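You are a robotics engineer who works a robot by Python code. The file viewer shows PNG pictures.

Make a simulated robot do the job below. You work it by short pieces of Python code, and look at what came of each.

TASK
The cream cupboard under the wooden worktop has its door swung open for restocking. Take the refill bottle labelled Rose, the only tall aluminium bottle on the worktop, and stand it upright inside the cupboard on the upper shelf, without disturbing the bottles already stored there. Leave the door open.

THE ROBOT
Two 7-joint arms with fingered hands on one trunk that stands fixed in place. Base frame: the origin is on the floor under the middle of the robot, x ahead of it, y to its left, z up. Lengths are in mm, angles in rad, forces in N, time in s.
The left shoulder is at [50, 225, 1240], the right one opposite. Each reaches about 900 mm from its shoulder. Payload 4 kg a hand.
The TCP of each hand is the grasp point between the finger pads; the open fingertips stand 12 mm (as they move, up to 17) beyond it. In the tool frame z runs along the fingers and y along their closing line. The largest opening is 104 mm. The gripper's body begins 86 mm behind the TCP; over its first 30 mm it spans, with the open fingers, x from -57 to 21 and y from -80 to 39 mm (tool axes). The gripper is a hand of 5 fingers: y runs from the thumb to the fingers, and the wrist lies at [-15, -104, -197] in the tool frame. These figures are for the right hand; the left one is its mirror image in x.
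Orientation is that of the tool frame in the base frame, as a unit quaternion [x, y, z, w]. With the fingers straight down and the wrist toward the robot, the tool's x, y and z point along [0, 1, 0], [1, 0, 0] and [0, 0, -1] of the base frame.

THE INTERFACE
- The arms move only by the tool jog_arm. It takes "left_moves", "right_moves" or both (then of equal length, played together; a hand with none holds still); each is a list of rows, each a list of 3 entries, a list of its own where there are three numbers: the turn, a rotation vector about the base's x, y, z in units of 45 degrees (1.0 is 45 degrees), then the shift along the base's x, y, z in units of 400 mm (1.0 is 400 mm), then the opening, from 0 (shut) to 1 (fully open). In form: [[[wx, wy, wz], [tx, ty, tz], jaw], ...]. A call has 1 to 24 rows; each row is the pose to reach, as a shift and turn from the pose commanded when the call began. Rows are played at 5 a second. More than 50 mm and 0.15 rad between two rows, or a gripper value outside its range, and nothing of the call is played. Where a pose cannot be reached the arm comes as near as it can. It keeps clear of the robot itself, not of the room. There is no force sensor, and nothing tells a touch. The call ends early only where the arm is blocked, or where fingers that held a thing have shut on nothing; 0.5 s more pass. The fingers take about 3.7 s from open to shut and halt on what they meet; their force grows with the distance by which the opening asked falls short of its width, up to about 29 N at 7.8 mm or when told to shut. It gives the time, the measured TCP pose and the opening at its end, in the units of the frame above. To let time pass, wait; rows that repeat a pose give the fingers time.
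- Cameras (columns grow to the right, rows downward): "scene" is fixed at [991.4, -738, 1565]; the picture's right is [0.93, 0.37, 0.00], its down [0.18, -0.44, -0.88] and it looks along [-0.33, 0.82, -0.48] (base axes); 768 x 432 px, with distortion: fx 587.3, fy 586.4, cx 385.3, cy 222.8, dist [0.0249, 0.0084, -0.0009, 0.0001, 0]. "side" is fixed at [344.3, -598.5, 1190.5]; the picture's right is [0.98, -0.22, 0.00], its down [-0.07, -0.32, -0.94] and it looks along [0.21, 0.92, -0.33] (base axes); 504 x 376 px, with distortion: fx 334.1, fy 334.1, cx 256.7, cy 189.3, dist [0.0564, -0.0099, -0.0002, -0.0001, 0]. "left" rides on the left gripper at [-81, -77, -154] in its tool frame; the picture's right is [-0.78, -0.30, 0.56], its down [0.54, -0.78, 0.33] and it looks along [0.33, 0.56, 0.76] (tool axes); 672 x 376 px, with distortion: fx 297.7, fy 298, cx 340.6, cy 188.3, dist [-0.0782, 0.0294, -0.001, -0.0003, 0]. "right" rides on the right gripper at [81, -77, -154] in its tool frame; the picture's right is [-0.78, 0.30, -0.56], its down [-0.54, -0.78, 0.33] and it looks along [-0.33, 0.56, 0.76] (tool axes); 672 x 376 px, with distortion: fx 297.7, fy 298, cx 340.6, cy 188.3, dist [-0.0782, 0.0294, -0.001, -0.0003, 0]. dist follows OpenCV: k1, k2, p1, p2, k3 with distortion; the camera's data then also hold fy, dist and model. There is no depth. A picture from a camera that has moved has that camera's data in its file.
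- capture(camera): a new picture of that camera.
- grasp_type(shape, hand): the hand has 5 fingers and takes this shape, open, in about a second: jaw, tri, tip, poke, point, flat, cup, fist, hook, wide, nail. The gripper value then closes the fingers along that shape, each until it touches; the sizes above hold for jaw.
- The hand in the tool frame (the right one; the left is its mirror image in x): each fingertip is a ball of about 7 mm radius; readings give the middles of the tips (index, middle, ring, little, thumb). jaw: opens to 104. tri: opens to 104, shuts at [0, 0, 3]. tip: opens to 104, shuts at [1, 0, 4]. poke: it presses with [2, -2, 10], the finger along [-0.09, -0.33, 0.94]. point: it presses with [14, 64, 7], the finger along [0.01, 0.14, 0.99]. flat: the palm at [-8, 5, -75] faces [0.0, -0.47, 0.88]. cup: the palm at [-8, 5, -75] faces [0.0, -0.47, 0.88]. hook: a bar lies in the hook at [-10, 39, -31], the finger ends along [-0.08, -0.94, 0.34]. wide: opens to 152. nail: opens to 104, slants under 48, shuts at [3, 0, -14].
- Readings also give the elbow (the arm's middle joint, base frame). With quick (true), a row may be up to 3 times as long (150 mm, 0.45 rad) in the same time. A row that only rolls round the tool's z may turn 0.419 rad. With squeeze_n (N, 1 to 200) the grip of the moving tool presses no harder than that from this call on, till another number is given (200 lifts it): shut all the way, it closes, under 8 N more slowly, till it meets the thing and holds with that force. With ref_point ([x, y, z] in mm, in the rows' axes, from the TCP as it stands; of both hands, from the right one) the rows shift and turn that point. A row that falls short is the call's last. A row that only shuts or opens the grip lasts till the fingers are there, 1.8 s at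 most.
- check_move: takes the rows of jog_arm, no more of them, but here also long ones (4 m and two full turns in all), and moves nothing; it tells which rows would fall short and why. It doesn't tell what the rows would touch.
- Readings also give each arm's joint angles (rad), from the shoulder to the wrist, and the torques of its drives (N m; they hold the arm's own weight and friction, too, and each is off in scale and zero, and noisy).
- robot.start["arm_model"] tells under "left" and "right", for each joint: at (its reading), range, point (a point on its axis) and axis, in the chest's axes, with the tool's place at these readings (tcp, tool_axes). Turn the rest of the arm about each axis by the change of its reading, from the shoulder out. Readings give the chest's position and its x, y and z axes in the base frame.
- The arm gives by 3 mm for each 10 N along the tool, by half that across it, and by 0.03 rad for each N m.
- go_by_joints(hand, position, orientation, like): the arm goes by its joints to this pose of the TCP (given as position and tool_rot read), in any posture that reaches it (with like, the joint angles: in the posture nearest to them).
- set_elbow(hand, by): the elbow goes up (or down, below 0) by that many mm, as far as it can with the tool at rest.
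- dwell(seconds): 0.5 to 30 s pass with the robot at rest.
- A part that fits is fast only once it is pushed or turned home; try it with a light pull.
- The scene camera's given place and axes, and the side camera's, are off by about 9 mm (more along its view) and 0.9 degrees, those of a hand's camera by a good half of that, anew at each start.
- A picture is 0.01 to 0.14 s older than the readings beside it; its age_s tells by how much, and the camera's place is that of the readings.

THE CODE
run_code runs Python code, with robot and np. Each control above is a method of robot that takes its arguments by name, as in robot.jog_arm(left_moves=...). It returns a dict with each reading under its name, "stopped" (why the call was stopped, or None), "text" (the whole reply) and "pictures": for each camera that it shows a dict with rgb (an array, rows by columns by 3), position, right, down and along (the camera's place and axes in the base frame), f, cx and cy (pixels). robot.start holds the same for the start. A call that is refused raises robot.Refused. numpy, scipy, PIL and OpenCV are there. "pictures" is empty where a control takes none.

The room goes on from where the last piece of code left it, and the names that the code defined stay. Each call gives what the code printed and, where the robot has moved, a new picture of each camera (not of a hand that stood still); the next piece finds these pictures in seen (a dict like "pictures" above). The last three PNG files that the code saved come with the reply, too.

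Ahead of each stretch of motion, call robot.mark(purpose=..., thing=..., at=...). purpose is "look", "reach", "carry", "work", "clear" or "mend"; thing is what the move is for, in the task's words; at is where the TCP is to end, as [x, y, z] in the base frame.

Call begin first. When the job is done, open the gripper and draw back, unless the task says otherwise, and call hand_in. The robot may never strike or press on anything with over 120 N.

Request:
begin()

```text
The code runs in /workdir/runs/start0.
time_s: 0.0
left_position: [427.4, 407.8, 1186.5]
left_tool_rot: [0.55, 0.835, 0.0, 0.0]
left_finger_gap: 103.5
left_shape: jaw
left_fingertips: [[-5.7, 57.9, 2.6], [11.2, 58.7, 4.3], [28.4, 60.1, 0.6], [42.5, 57.1, -18.8], [0.6, -59.2, 2.0]]
left_joint angles: [0.094, 1.758, 0.293, 2.19, 1.389, -1.449, 1.059]
left_joint torques: [4.57, 9.4, 9.66, -1.34, -0.69, 0.13, -0.2]
left_elbow: [62.3, 570.7, 1311.5]
right_position: [586.1, -0.9, 1167.0]
right_tool_rot: [0.552, 0.834, 0.0, 0.001]
right_finger_gap: 103.6
right_shape: jaw
right_fingertips: [[6.3, 57.7, 2.8], [-11.6, 59.2, 4.5], [-28.4, 59.4, -0.4], [-43.0, 56.7, -19.2], [-0.2, -58.9, 2.0]]
right_joint angles: [1.47, 0.351, -1.07, 1.641, 1.033, -1.576, 0.73]
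right_joint torques: [19.95, 0.8, 8.11, -1.89, -0.57, 0.7, -0.12]
right_elbow: [383.3, -328.3, 1218.5]
chest position: [1.1, 0.3, 1239.8]
chest axes: [[1.0, 0.0, 0.0], [0.0, 1.0, 0.0], [0.0, 0.0, 1.0]]
at 0 s; pictures: scene, right, left, side
```

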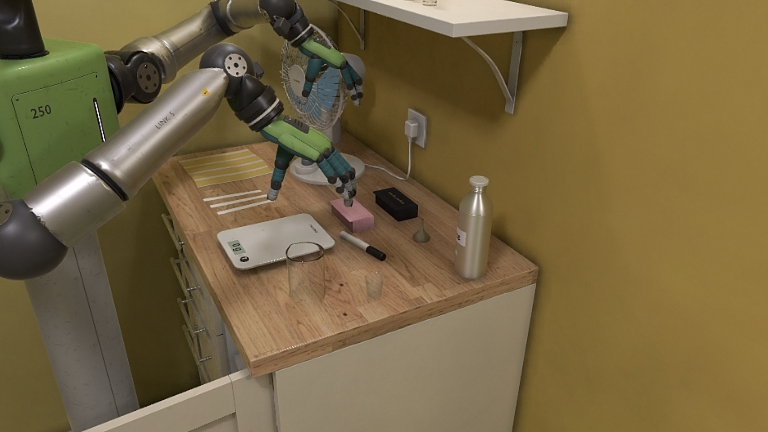

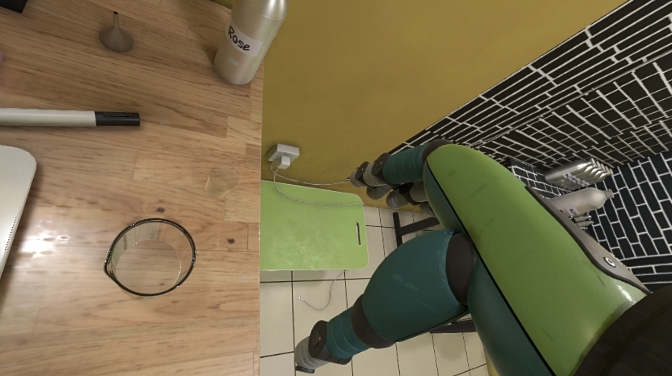

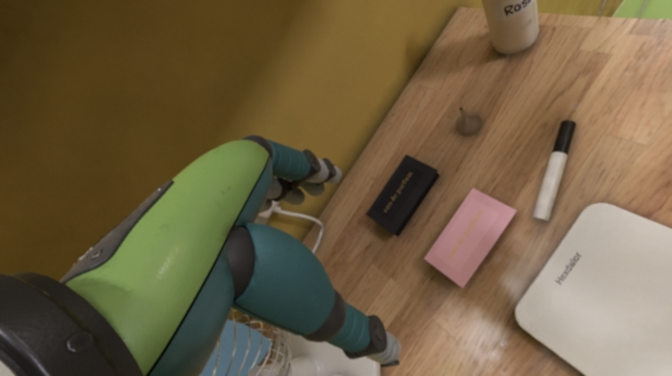

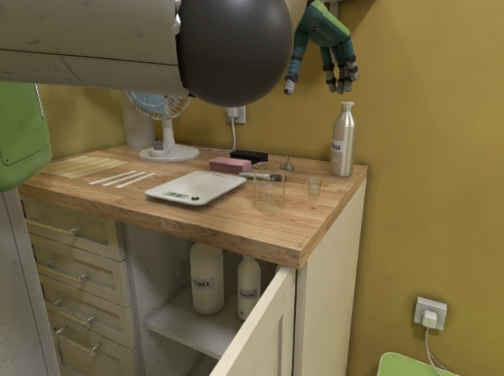

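```python
import cv2, json
from PIL import Image
S=robot.start
print(S.keys())
for k,v in S['pictures'].items():
    print(k,{a:(b if a!='rgb' else b.shape) for a,b in v.items()})
print(json.dumps(S['arm_model'],default=lambda o:o.tolist()))
def save(p,name,s=2,box=None):
    im=p['rgb'] if isinstance(p,dict) else p
    if box: im=im[box[1]:box[3],box[0]:box[2]]
    im=cv2.resize(im,None,fx=s,fy=s,interpolation=cv2.INTER_CUBIC)
    Image.fromarray(im).save(name)
save(S['pictures']['scene'],'scene.png',2)
save(S['pictures']['side'],'side.png',3)
save(S['pictures']['right'],'right.png',2)
```

```text
dict_keys(['stopped', 'text', 'time_s', 'left_position', 'left_tool_rot', 'left_finger_gap', 'left_shape', 'left_fingertips', 'left_joint angles', 'left_joint torques', 'left_elbow', 'right_position', 'right_tool_rot', 'right_finger_gap', 'right_shape', 'right_fingertips', 'right_joint angles', 'right_joint torques', 'right_elbow', 'chest position', 'chest axes', 'pictures', 'arm_model'])
scene {'position': array([ 991.4, -738. , 1565. ]), 'right': array([0.9291, 0.3697, 0.    ]), 'down': array([ 0.1759, -0.4421, -0.8795]), 'along': array([-0.3252,  0.8172, -0.4758]), 'f': 587.3, 'cx': 385.3, 'cy': 222.8, 'fy': 586.4, 'dist': array([ 0.0249,  0.0084, -0.0009,  0.0001,  0.    ]), 'model': 'radial', 'age_s': 0.086, 'rgb': (432, 768, 3)}
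right {'position': array([ 483.4,   44.3, 1320.4]), 'right': array([ 0.5762, -0.5978,  0.5574]), 'down': array([-0.5047, -0.7966, -0.3327]), 'along': array([ 0.6429, -0.0896, -0.7607]), 'f': 297.7, 'cx': 340.6, 'cy': 188.3, 'fy': 298.0, 'dist': array([-0.0782,  0.0294, -0.001 , -0.0003,  0.    ]), 'model': 'radial', 'age_s': 0.035, 'rgb': (376, 672, 3)}
left {'position': array([ 389.2,  304. , 1342.2]), 'right': array([ 0.0341, -0.8297, -0.5571]), 'down': array([-0.9242,  0.1859, -0.3335]), 'along': array([ 0.3802,  0.5263, -0.7606]), 'f': 297.7, 'cx': 340.6, 'cy': 188.3, 'fy': 298.0, 'dist': array([-0.0782,  0.0294, -0.001 , -0.0003,  0.    ]), 'model': 'radial', 'age_s': 0.025, 'rgb': (376, 672, 3)}
side {'position': array([ 344.3, -598.5, 1190.5]), 'right': array([ 0.9751, -0.222 ,  0.    ]), 'down': array([-0.0734, -0.3226, -0.9437]), 'along': array([ 0.2095,  0.9201, -0.3309]), 'f': 334.1, 'cx': 256.7, 'cy': 189.3, 'fy': 334.1, 'dist': array([ 0.0564, -0.0099, -0.0002, -0.0001,  0.    ]), 'model': 'radial', 'age_s': 0.1, 'rgb': (376, 504, 3)}
{"left": {"at": [0.09372, 1.75737, 0.29269, 2.18969, 1.38911, -1.4488, 1.05854], "range": [[-1.15192, 2.96706], [-0.40143, 2.56563], [-2.56563, 2.56563], [0.03491, 2.51327], [-2.86234, 2.86234], [-2.00713, 2.00713], [-3.00197, 3.00197]], "point": [[50.0, 155.0, 0.0], [50.0, 225.0, 0.0], [48.2, 328.2, 19.4], [62.5, 567.9, 72.1], [153.7, 518.4, 100.1], [325.4, 380.7, 144.0], [355.8, 393.8, 100.0]], "axis": [[0.0, -1.0, 0.0], [0.9956, 0.0, 0.0935], [0.0173, -0.9826, -0.1847], [0.3752, 0.1776, -0.9098], [-0.765, 0.6136, -0.1957], [-0.4471, -0.7246, -0.5245], [-0.5532, -0.2368, 0.7987]], "slides": [false, false, false, false, false, false, false], "tcp": [427.3, 408.0, -53.3], "tool_axes": [[-0.3936, 0.9193, -0.0001], [0.9193, 0.3936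, 0.0], [0.0, -0.0001, -1.0]]}, "right": {"at": [1.46974, 0.35029, -1.07006, 1.64026, 1.03254, -1.57621, 0.73007], "range": [[-1.15192, 2.96706], [-0.40143, 2.56563], [-2.56563, 2.56563], [0.03491, 2.51327], [-2.86234, 2.86234], [-2.00713, 2.00713], [-3.00197, 3.00197]], "point": [[50.0, -155.0, 0.0], [50.0, -225.0, 0.0], [148.1, -261.0, -10.0], [384.0, -328.6, -24.2], [433.0, -245.0, 22.3], [496.3, -55.2, 123.9], [526.7, -42.2, 80.0]], "axis": [[0.0, -1.0, 0.0], [-0.1009, 0.0, -0.9949], [0.9345, -0.3432, -0.0948], [-0.0754, -0.4509, 0.8894], [0.2823, 0.8458, 0.4527], [0.7825, -0.476, 0.4014], [0.5535, 0.2363, -0.7986]], "slides": [false, false, false, false, false, false, false], "tcp": [586.5, -0.4, -73.4], "tool_axes": [[-0.3928, 0.9196, -0.0001], [0.9196, 0.3928, 0.0], [0.0, -0.0001, -1.0]]}}
at 0 s; pictures: scene.png, side.png, right.png
```

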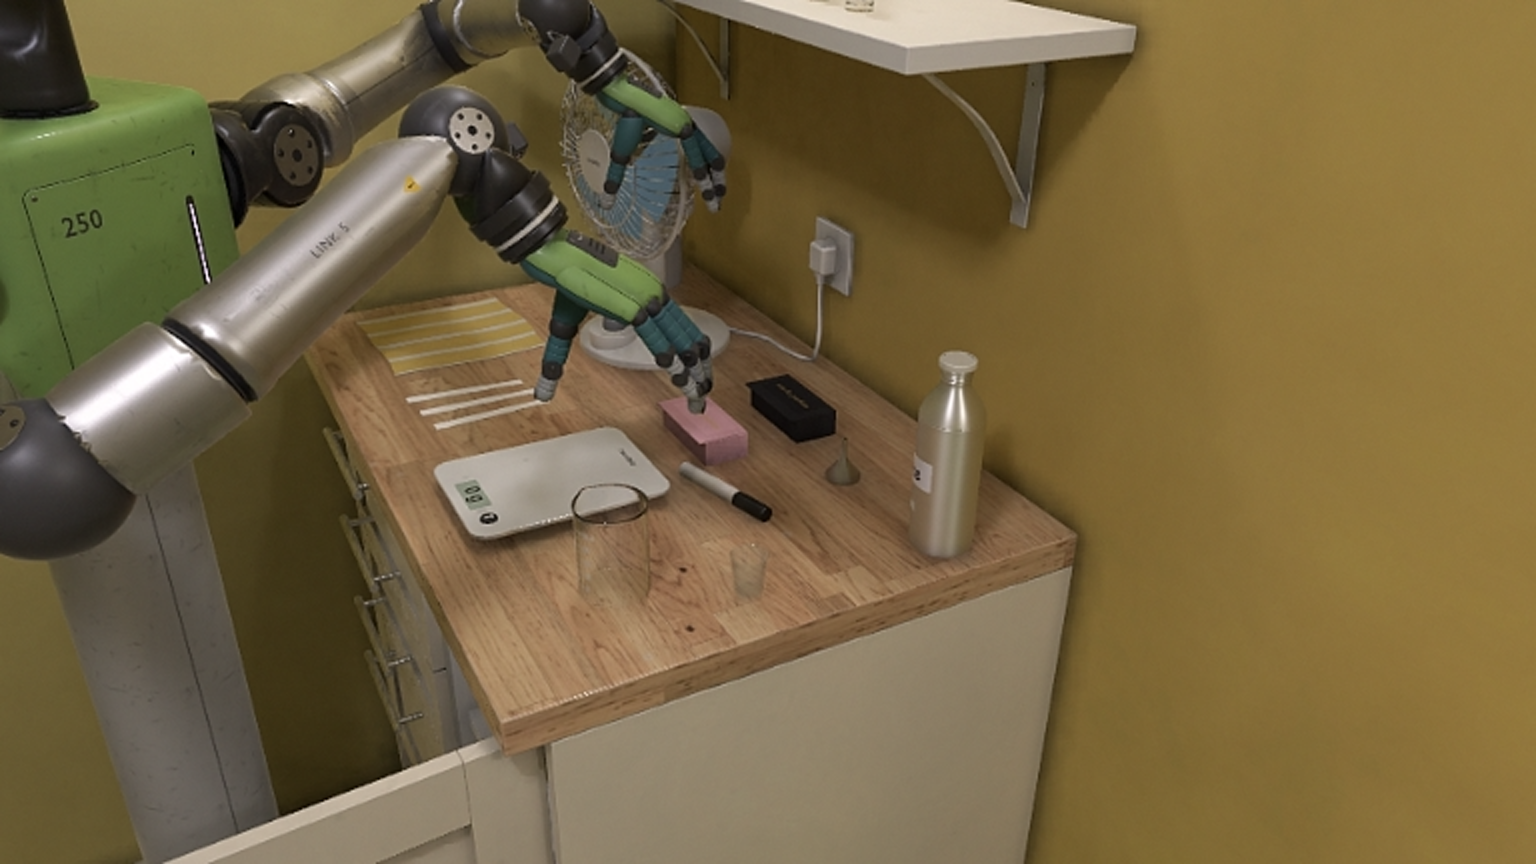

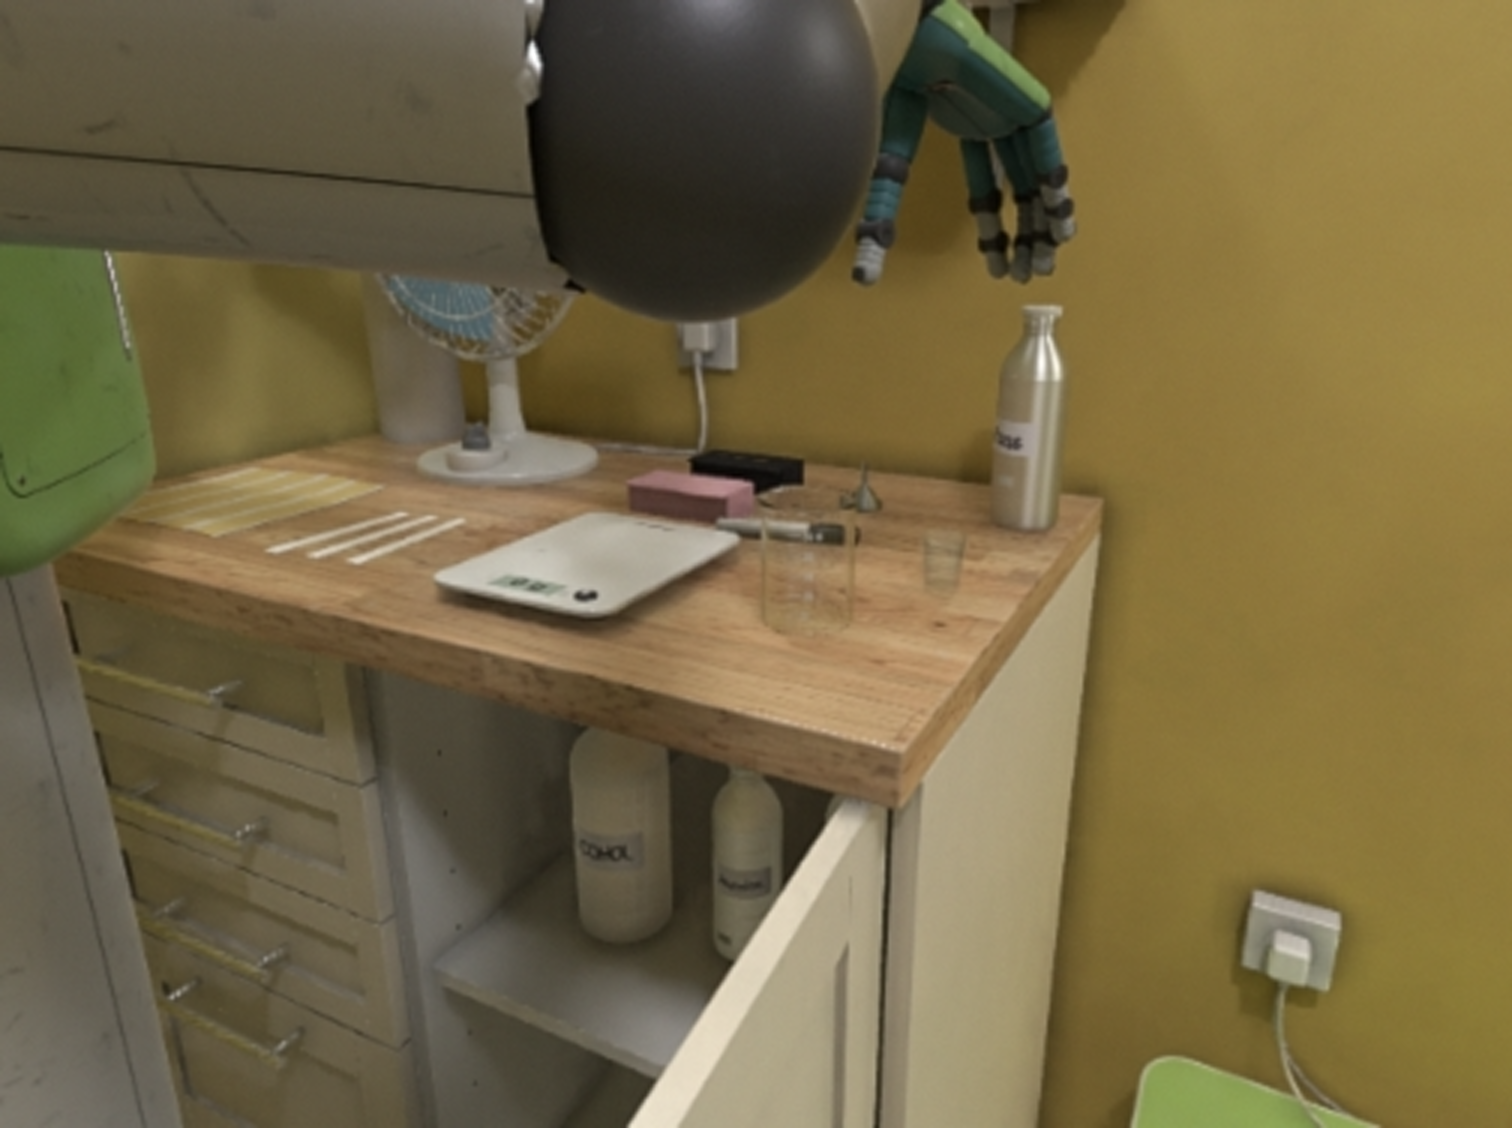

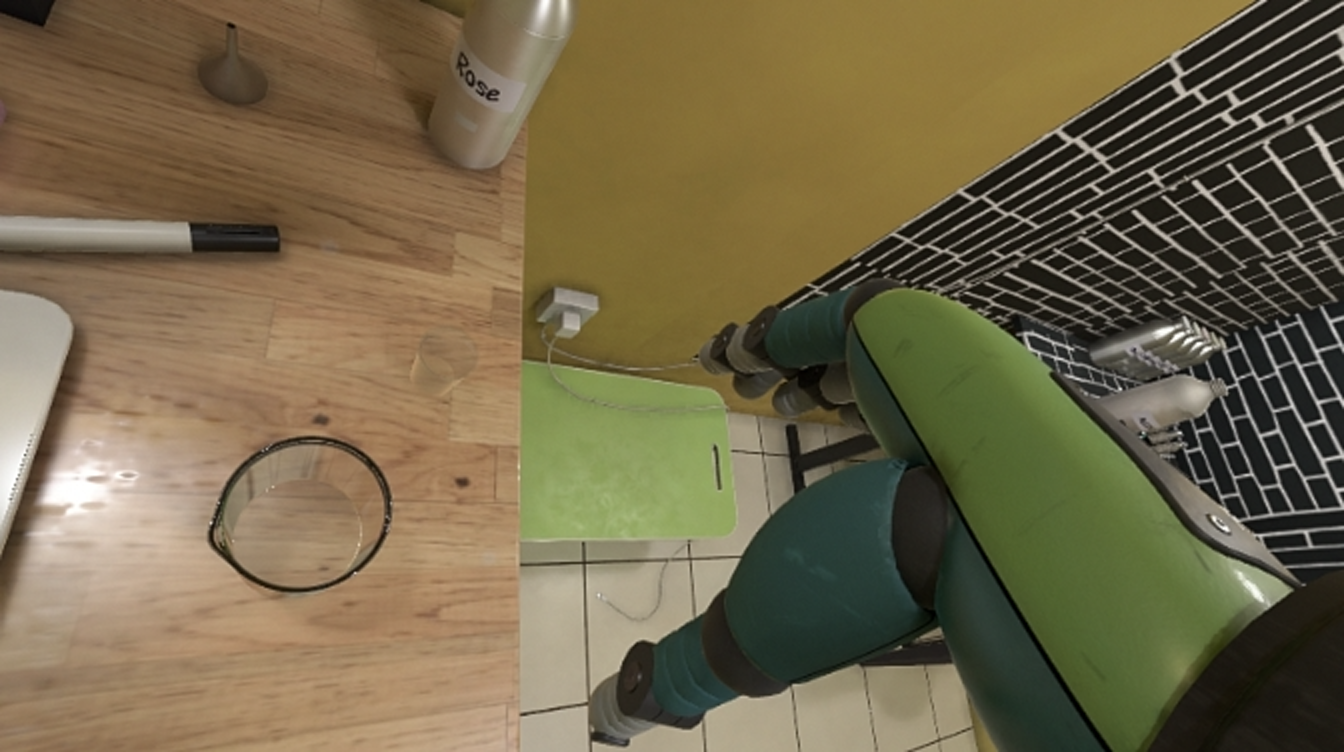

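```python
P0=S['pictures']
def ray(p,u,v):
    K=np.array([[p['f'],0,p['cx']],[0,p['fy'],p['cy']],[0,0,1]])
    x=cv2.undistortPoints(np.array([[[u,v]]],float),K,np.array(p['dist']))[0,0]
    d=x[0]*np.array(p['right'])+x[1]*np.array(p['down'])+np.array(p['along'])
    return np.array(p['position'],float),d/np.linalg.norm(d)
def proj(p,X):
    X=np.atleast_2d(np.array(X,float))-p['position']
    R=np.array([p['right'],p['down'],p['along']])
    c=X@R.T
    K=np.array([[p['f'],0,p['cx']],[0,p['fy'],p['cy']],[0,0,1]])
    uv,_=cv2.projectPoints(c,np.zeros(3),np.zeros(3),K,np.array(p['dist']))
    return uv[:,0]
def tri(*obs):
    A=np.zeros((3,3));b=np.zeros(3);rs=[]
    for p,u,v in obs:
        o,d=ray(p,u,v);M=np.eye(3)-np.outer(d,d);A+=M;b+=M@o;rs.append((o,M))
    X=np.linalg.solve(A,b)
    return X.round(1),[round(float(np.linalg.norm(M@(X-o))),1) for o,M in rs]
def onz(p,u,v,z):
    o,d=ray(p,u,v);return (o+d*(z-o[2])/d[2]).round(1)
def crop(p,name,box,s=6,step=10,gamma=1.0):
    im=p['rgb'] if isinstance(p,dict) else p
    im=im[box[1]:box[3],box[0]:box[2]]
    if gamma!=1: im=(255*(im/255.)**gamma).astype(np.uint8)
    im=cv2.resize(im,None,fx=s,fy=s,interpolation=cv2.INTER_CUBIC).copy()
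    for u in range(-(-box[0]//step)*step,box[2],step):
        x=int((u-box[0]+.5)*s);cv2.line(im,(x,0),(x,8),(255,0,0),1);cv2.putText(im,str(u),(x-12,20),0,.38,(255,0,0),1)
        for v in range(-(-box[1]//step)*step,box[3],step):
            y=int((v-box[1]+.5)*s);cv2.circle(im,(x,y),1,(255,0,0),-1)
    for v in range(-(-box[1]//step)*step,box[3],step):
        y=int((v-box[1]+.5)*s);cv2.line(im,(0,y),(8,y),(255,0,0),1);cv2.putText(im,str(v),(10,y+4),0,.38,(255,0,0),1)
    Image.fromarray(im).save(name)
sc,sd,rc,lc=P0['scene'],P0['side'],P0['right'],P0['left']
print('front corner',tri((sc,501/2,721/2),(sd,903/3,750/3)))
print('front corner low',tri((sc,505/2,756/2),(sd,901/3,808/3)))
print('back corner',tri((sc,1077/2,535/2),(sd,1103/3,498/3)))
print('bottle top',tri((sc,959/2,358/2),(sd,1042/3,309/3)))
print('funnel tip',tri((sc,845/2,438/2),(sd,864/3,462/3),(rc,231/2,25/2),(lc,461,107)))
crop(sd,'a.png',(110,200,330,376),6,gamma=.7)
crop(sd,'b.png',(240,90,380,220),8)
crop(sc,'c.png',(430,160,550,300),8)
```

```text
front corner (array([ 521.3, -143.1,  917.7]), [1.6, 1.6])
front corner low (array([ 521.4, -144.4,  881.9]), [1.3, 1.3])
back corner (array([908.1, 316.8, 912.5]), [1.6, 1.6])
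bottle top (array([ 786. ,  254.5, 1113.4]), [3.9, 3.9])
funnel tip (array([657.1, 355.2, 960.7]), [12.2, 6.6, 5.8, 8.5])
at 0 s; pictures: a.png, b.png, c.png
```

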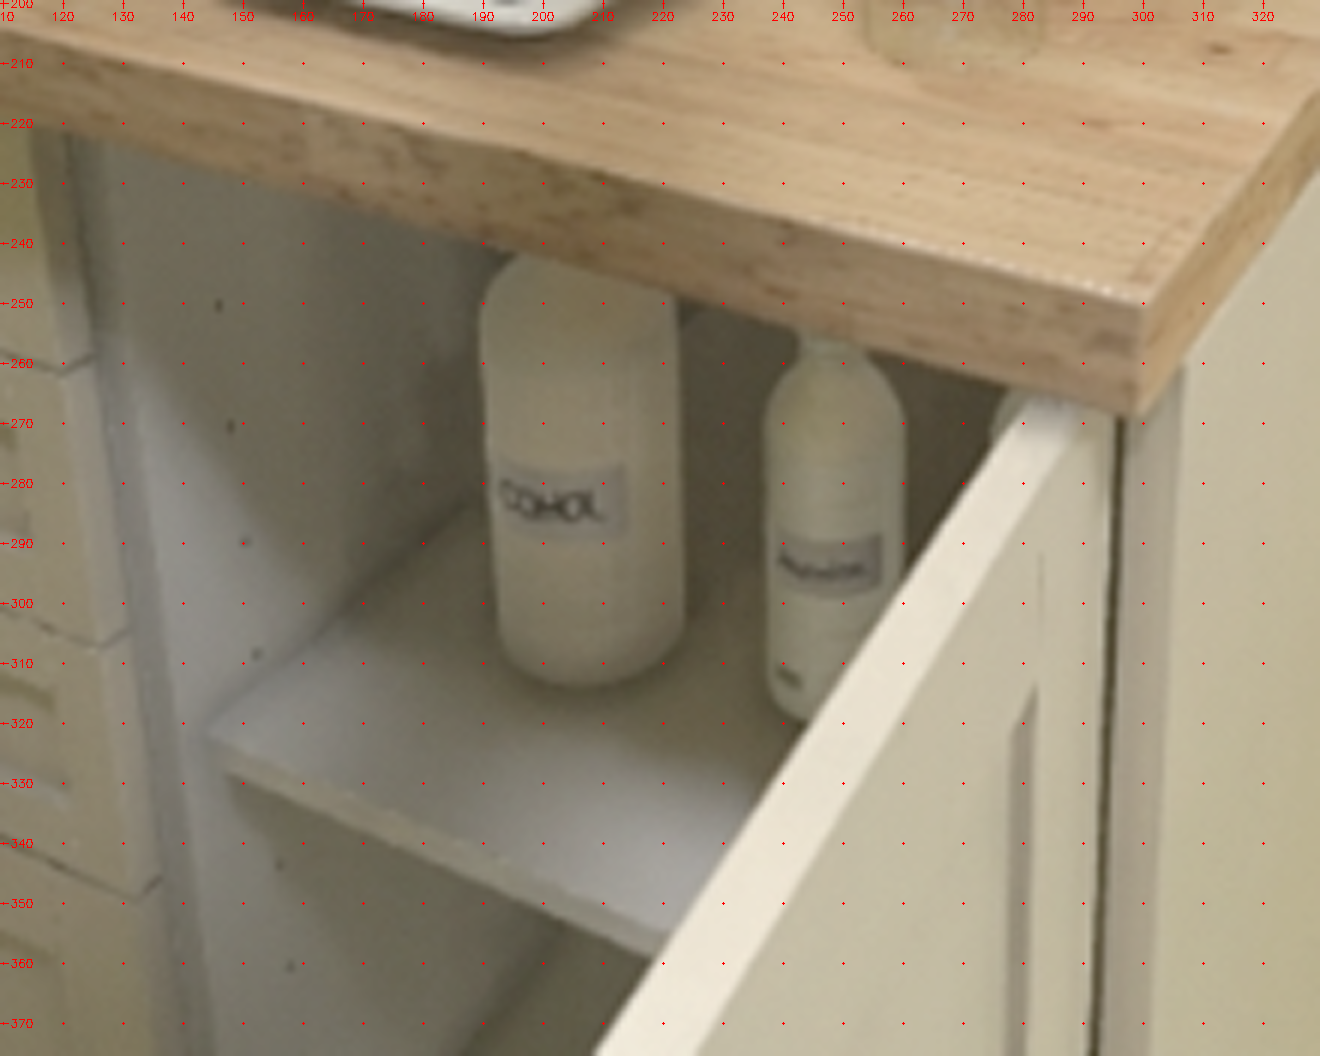

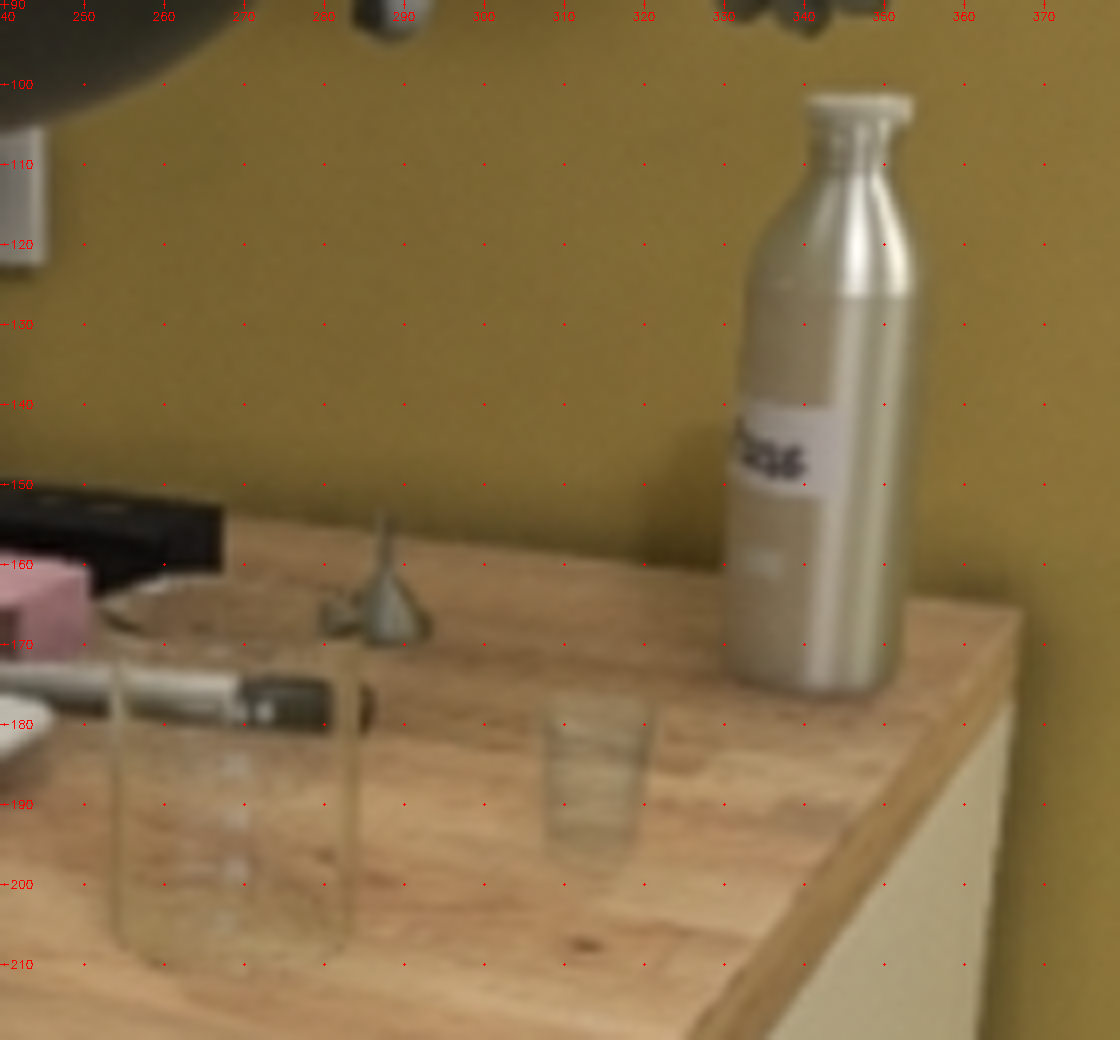

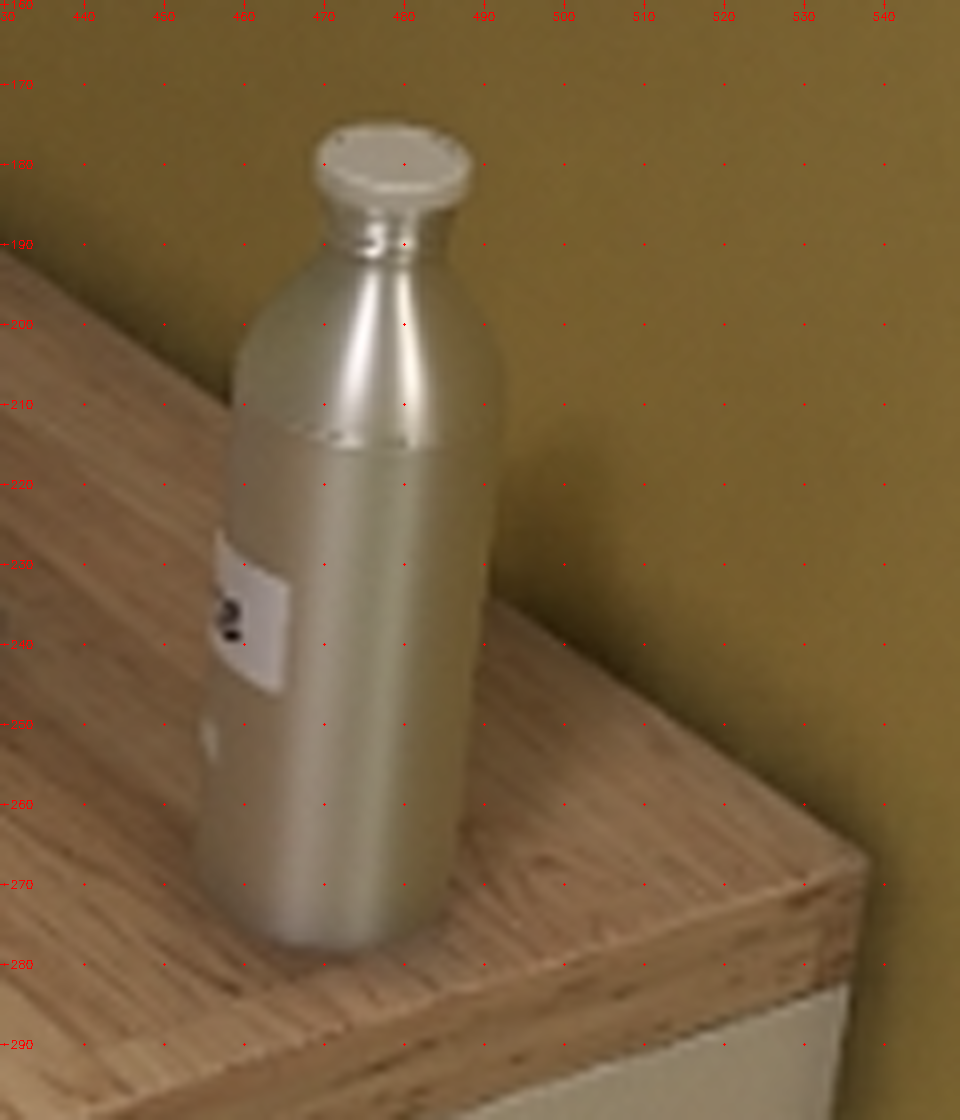

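```python
crop(sc,'a.png',(200,160,450,330),6)
crop(sd,'b.png',(130,60,380,230),6)
crop(lc,'c.png',(350,0,672,376),3,step=20)
```

```text
at 0 s; pictures: a.png, b.png, c.png
```

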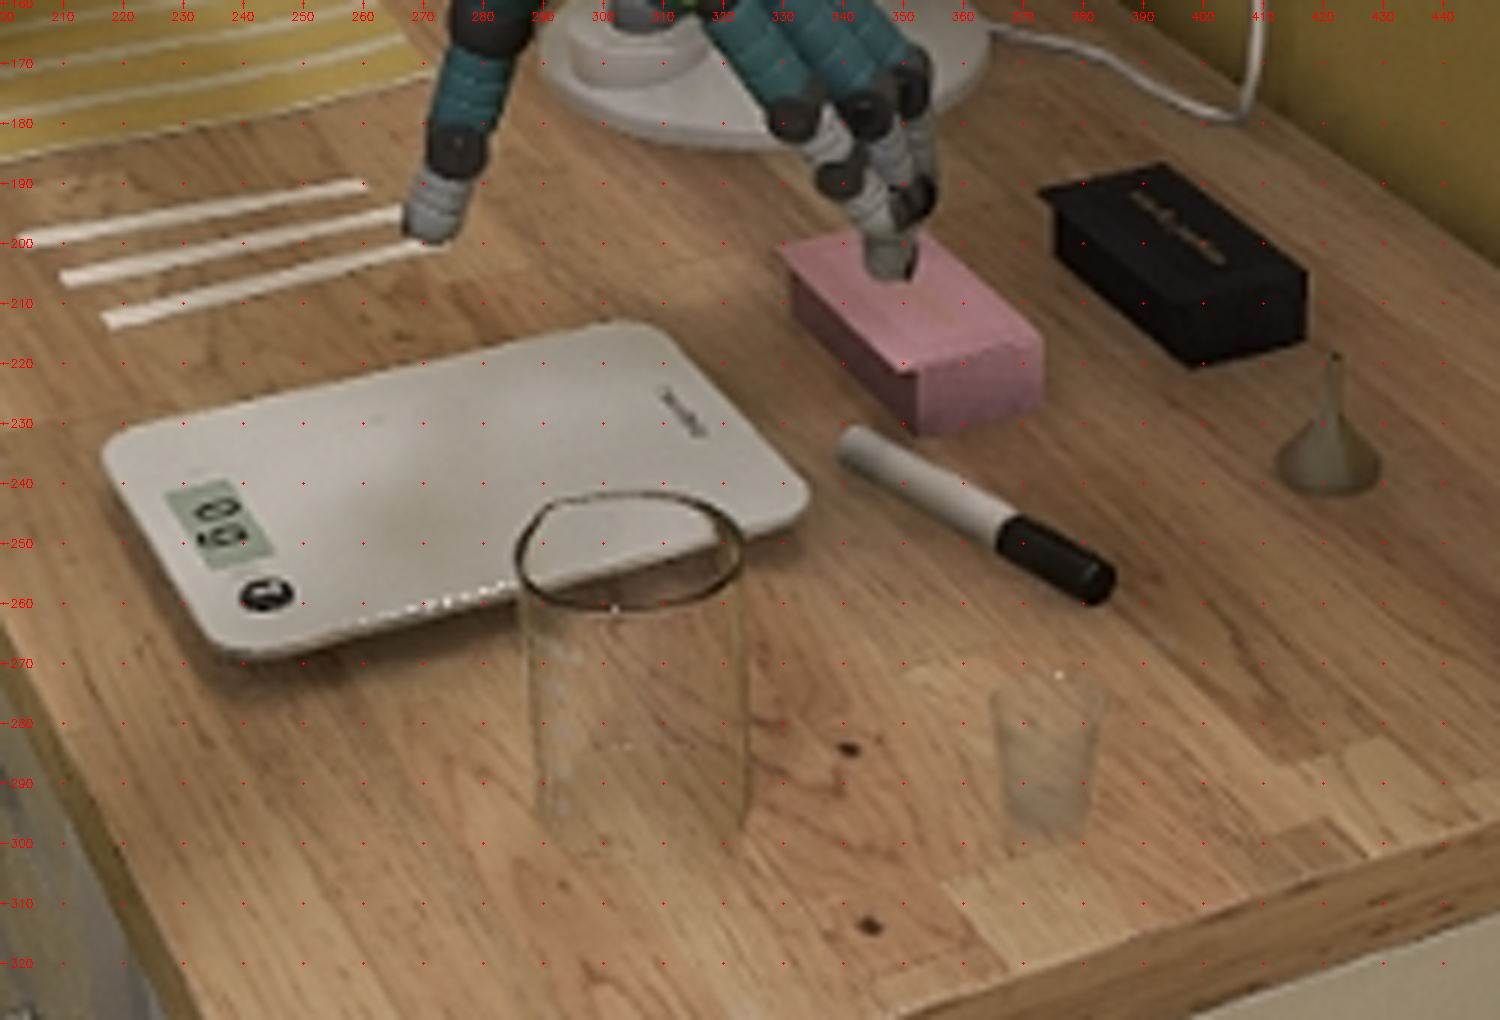

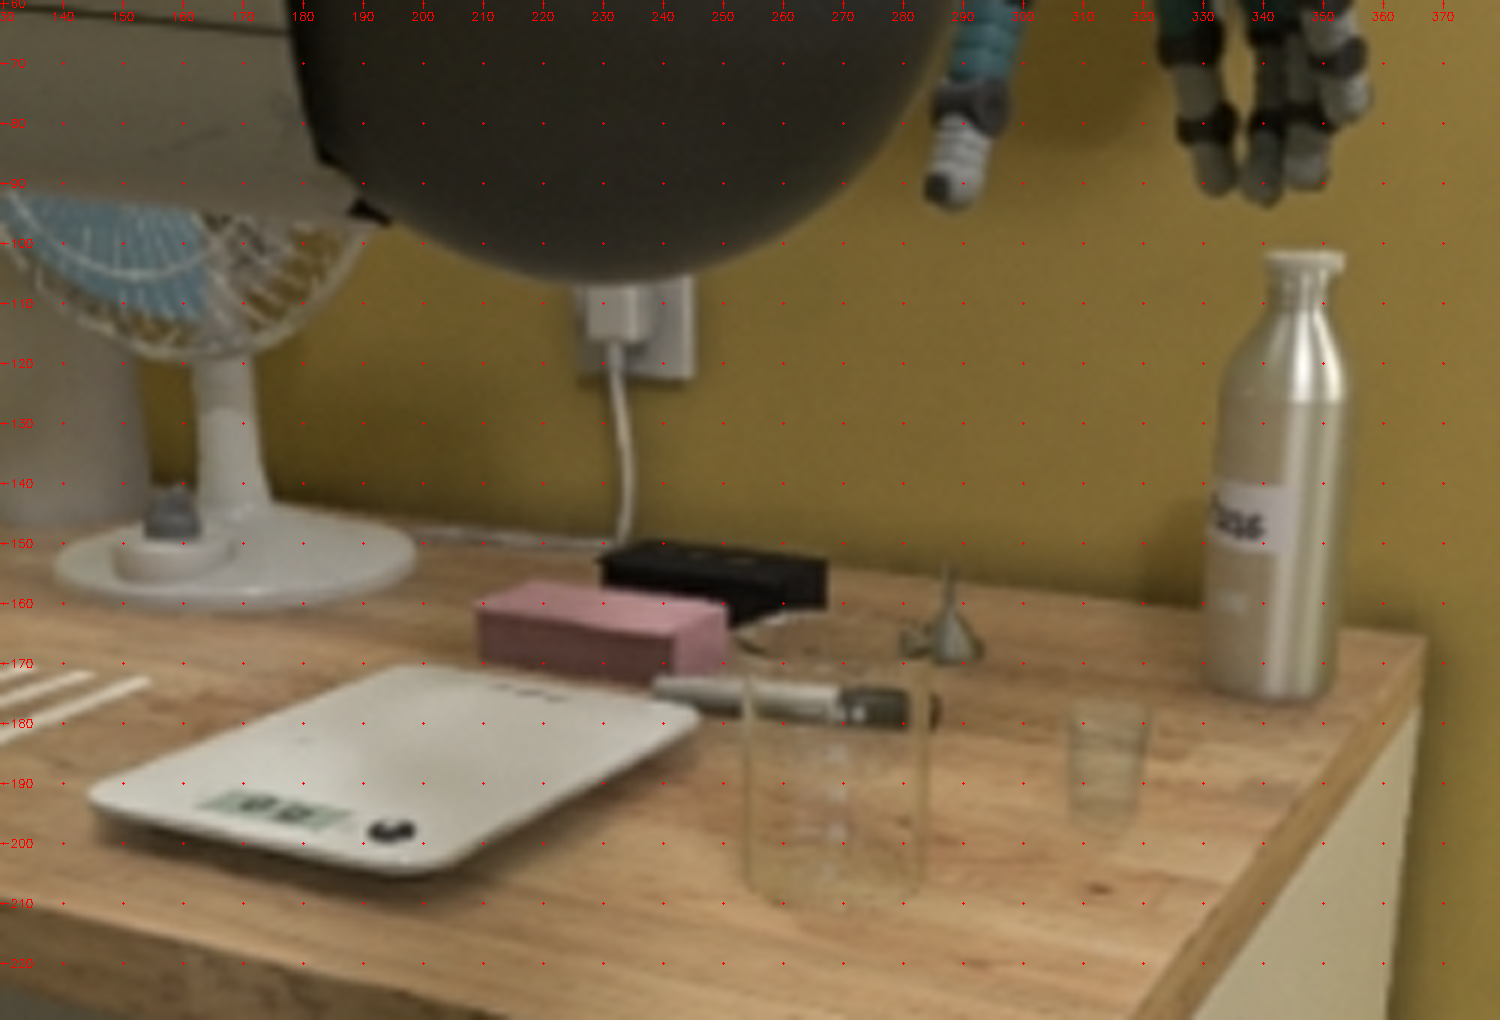

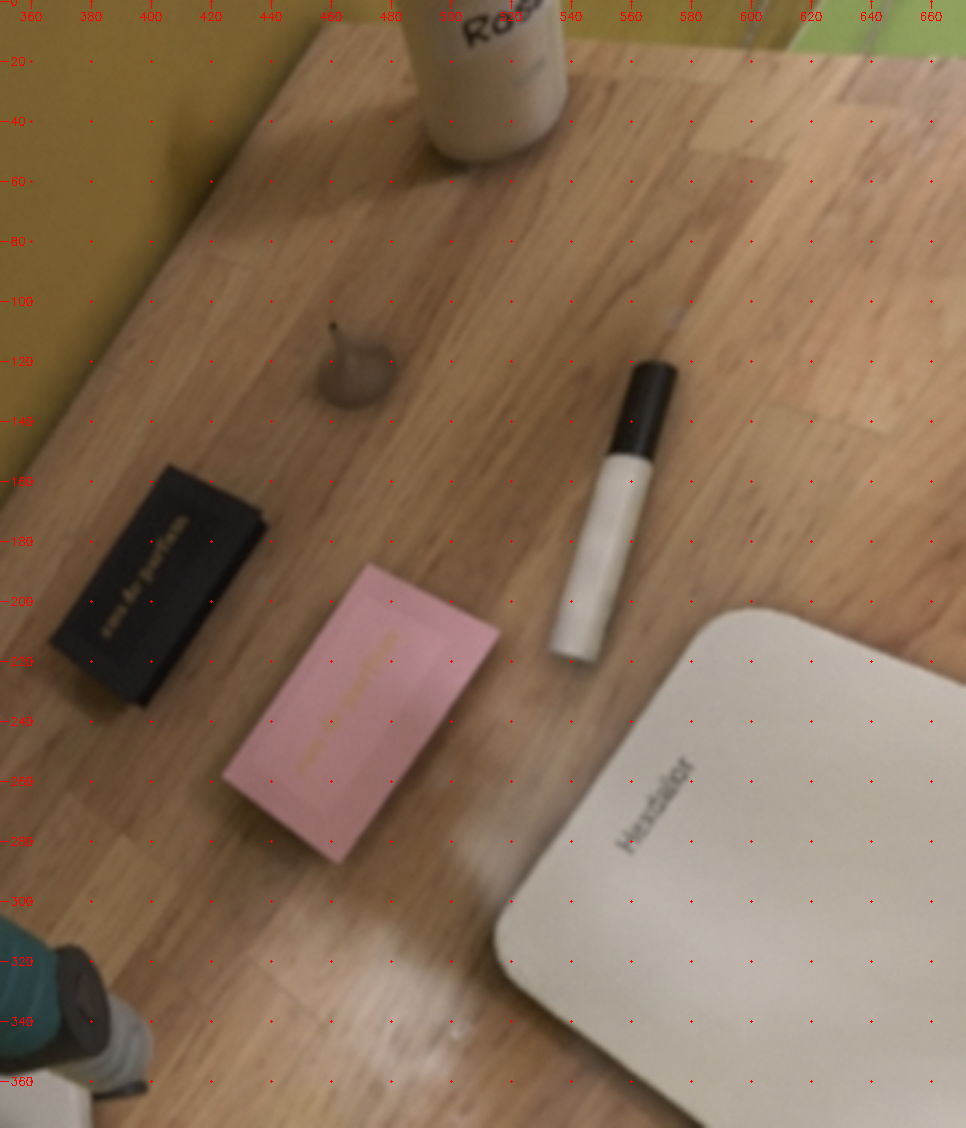

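```python
crop(rc,'a.png',(0,0,320,310),4,step=20)
crop(sc,'b.png',(70,280,330,432),6)
crop(sc,'c.png',(130,130,330,280),7)
```

```text
at 0 s; pictures: a.png, b.png, c.png
```

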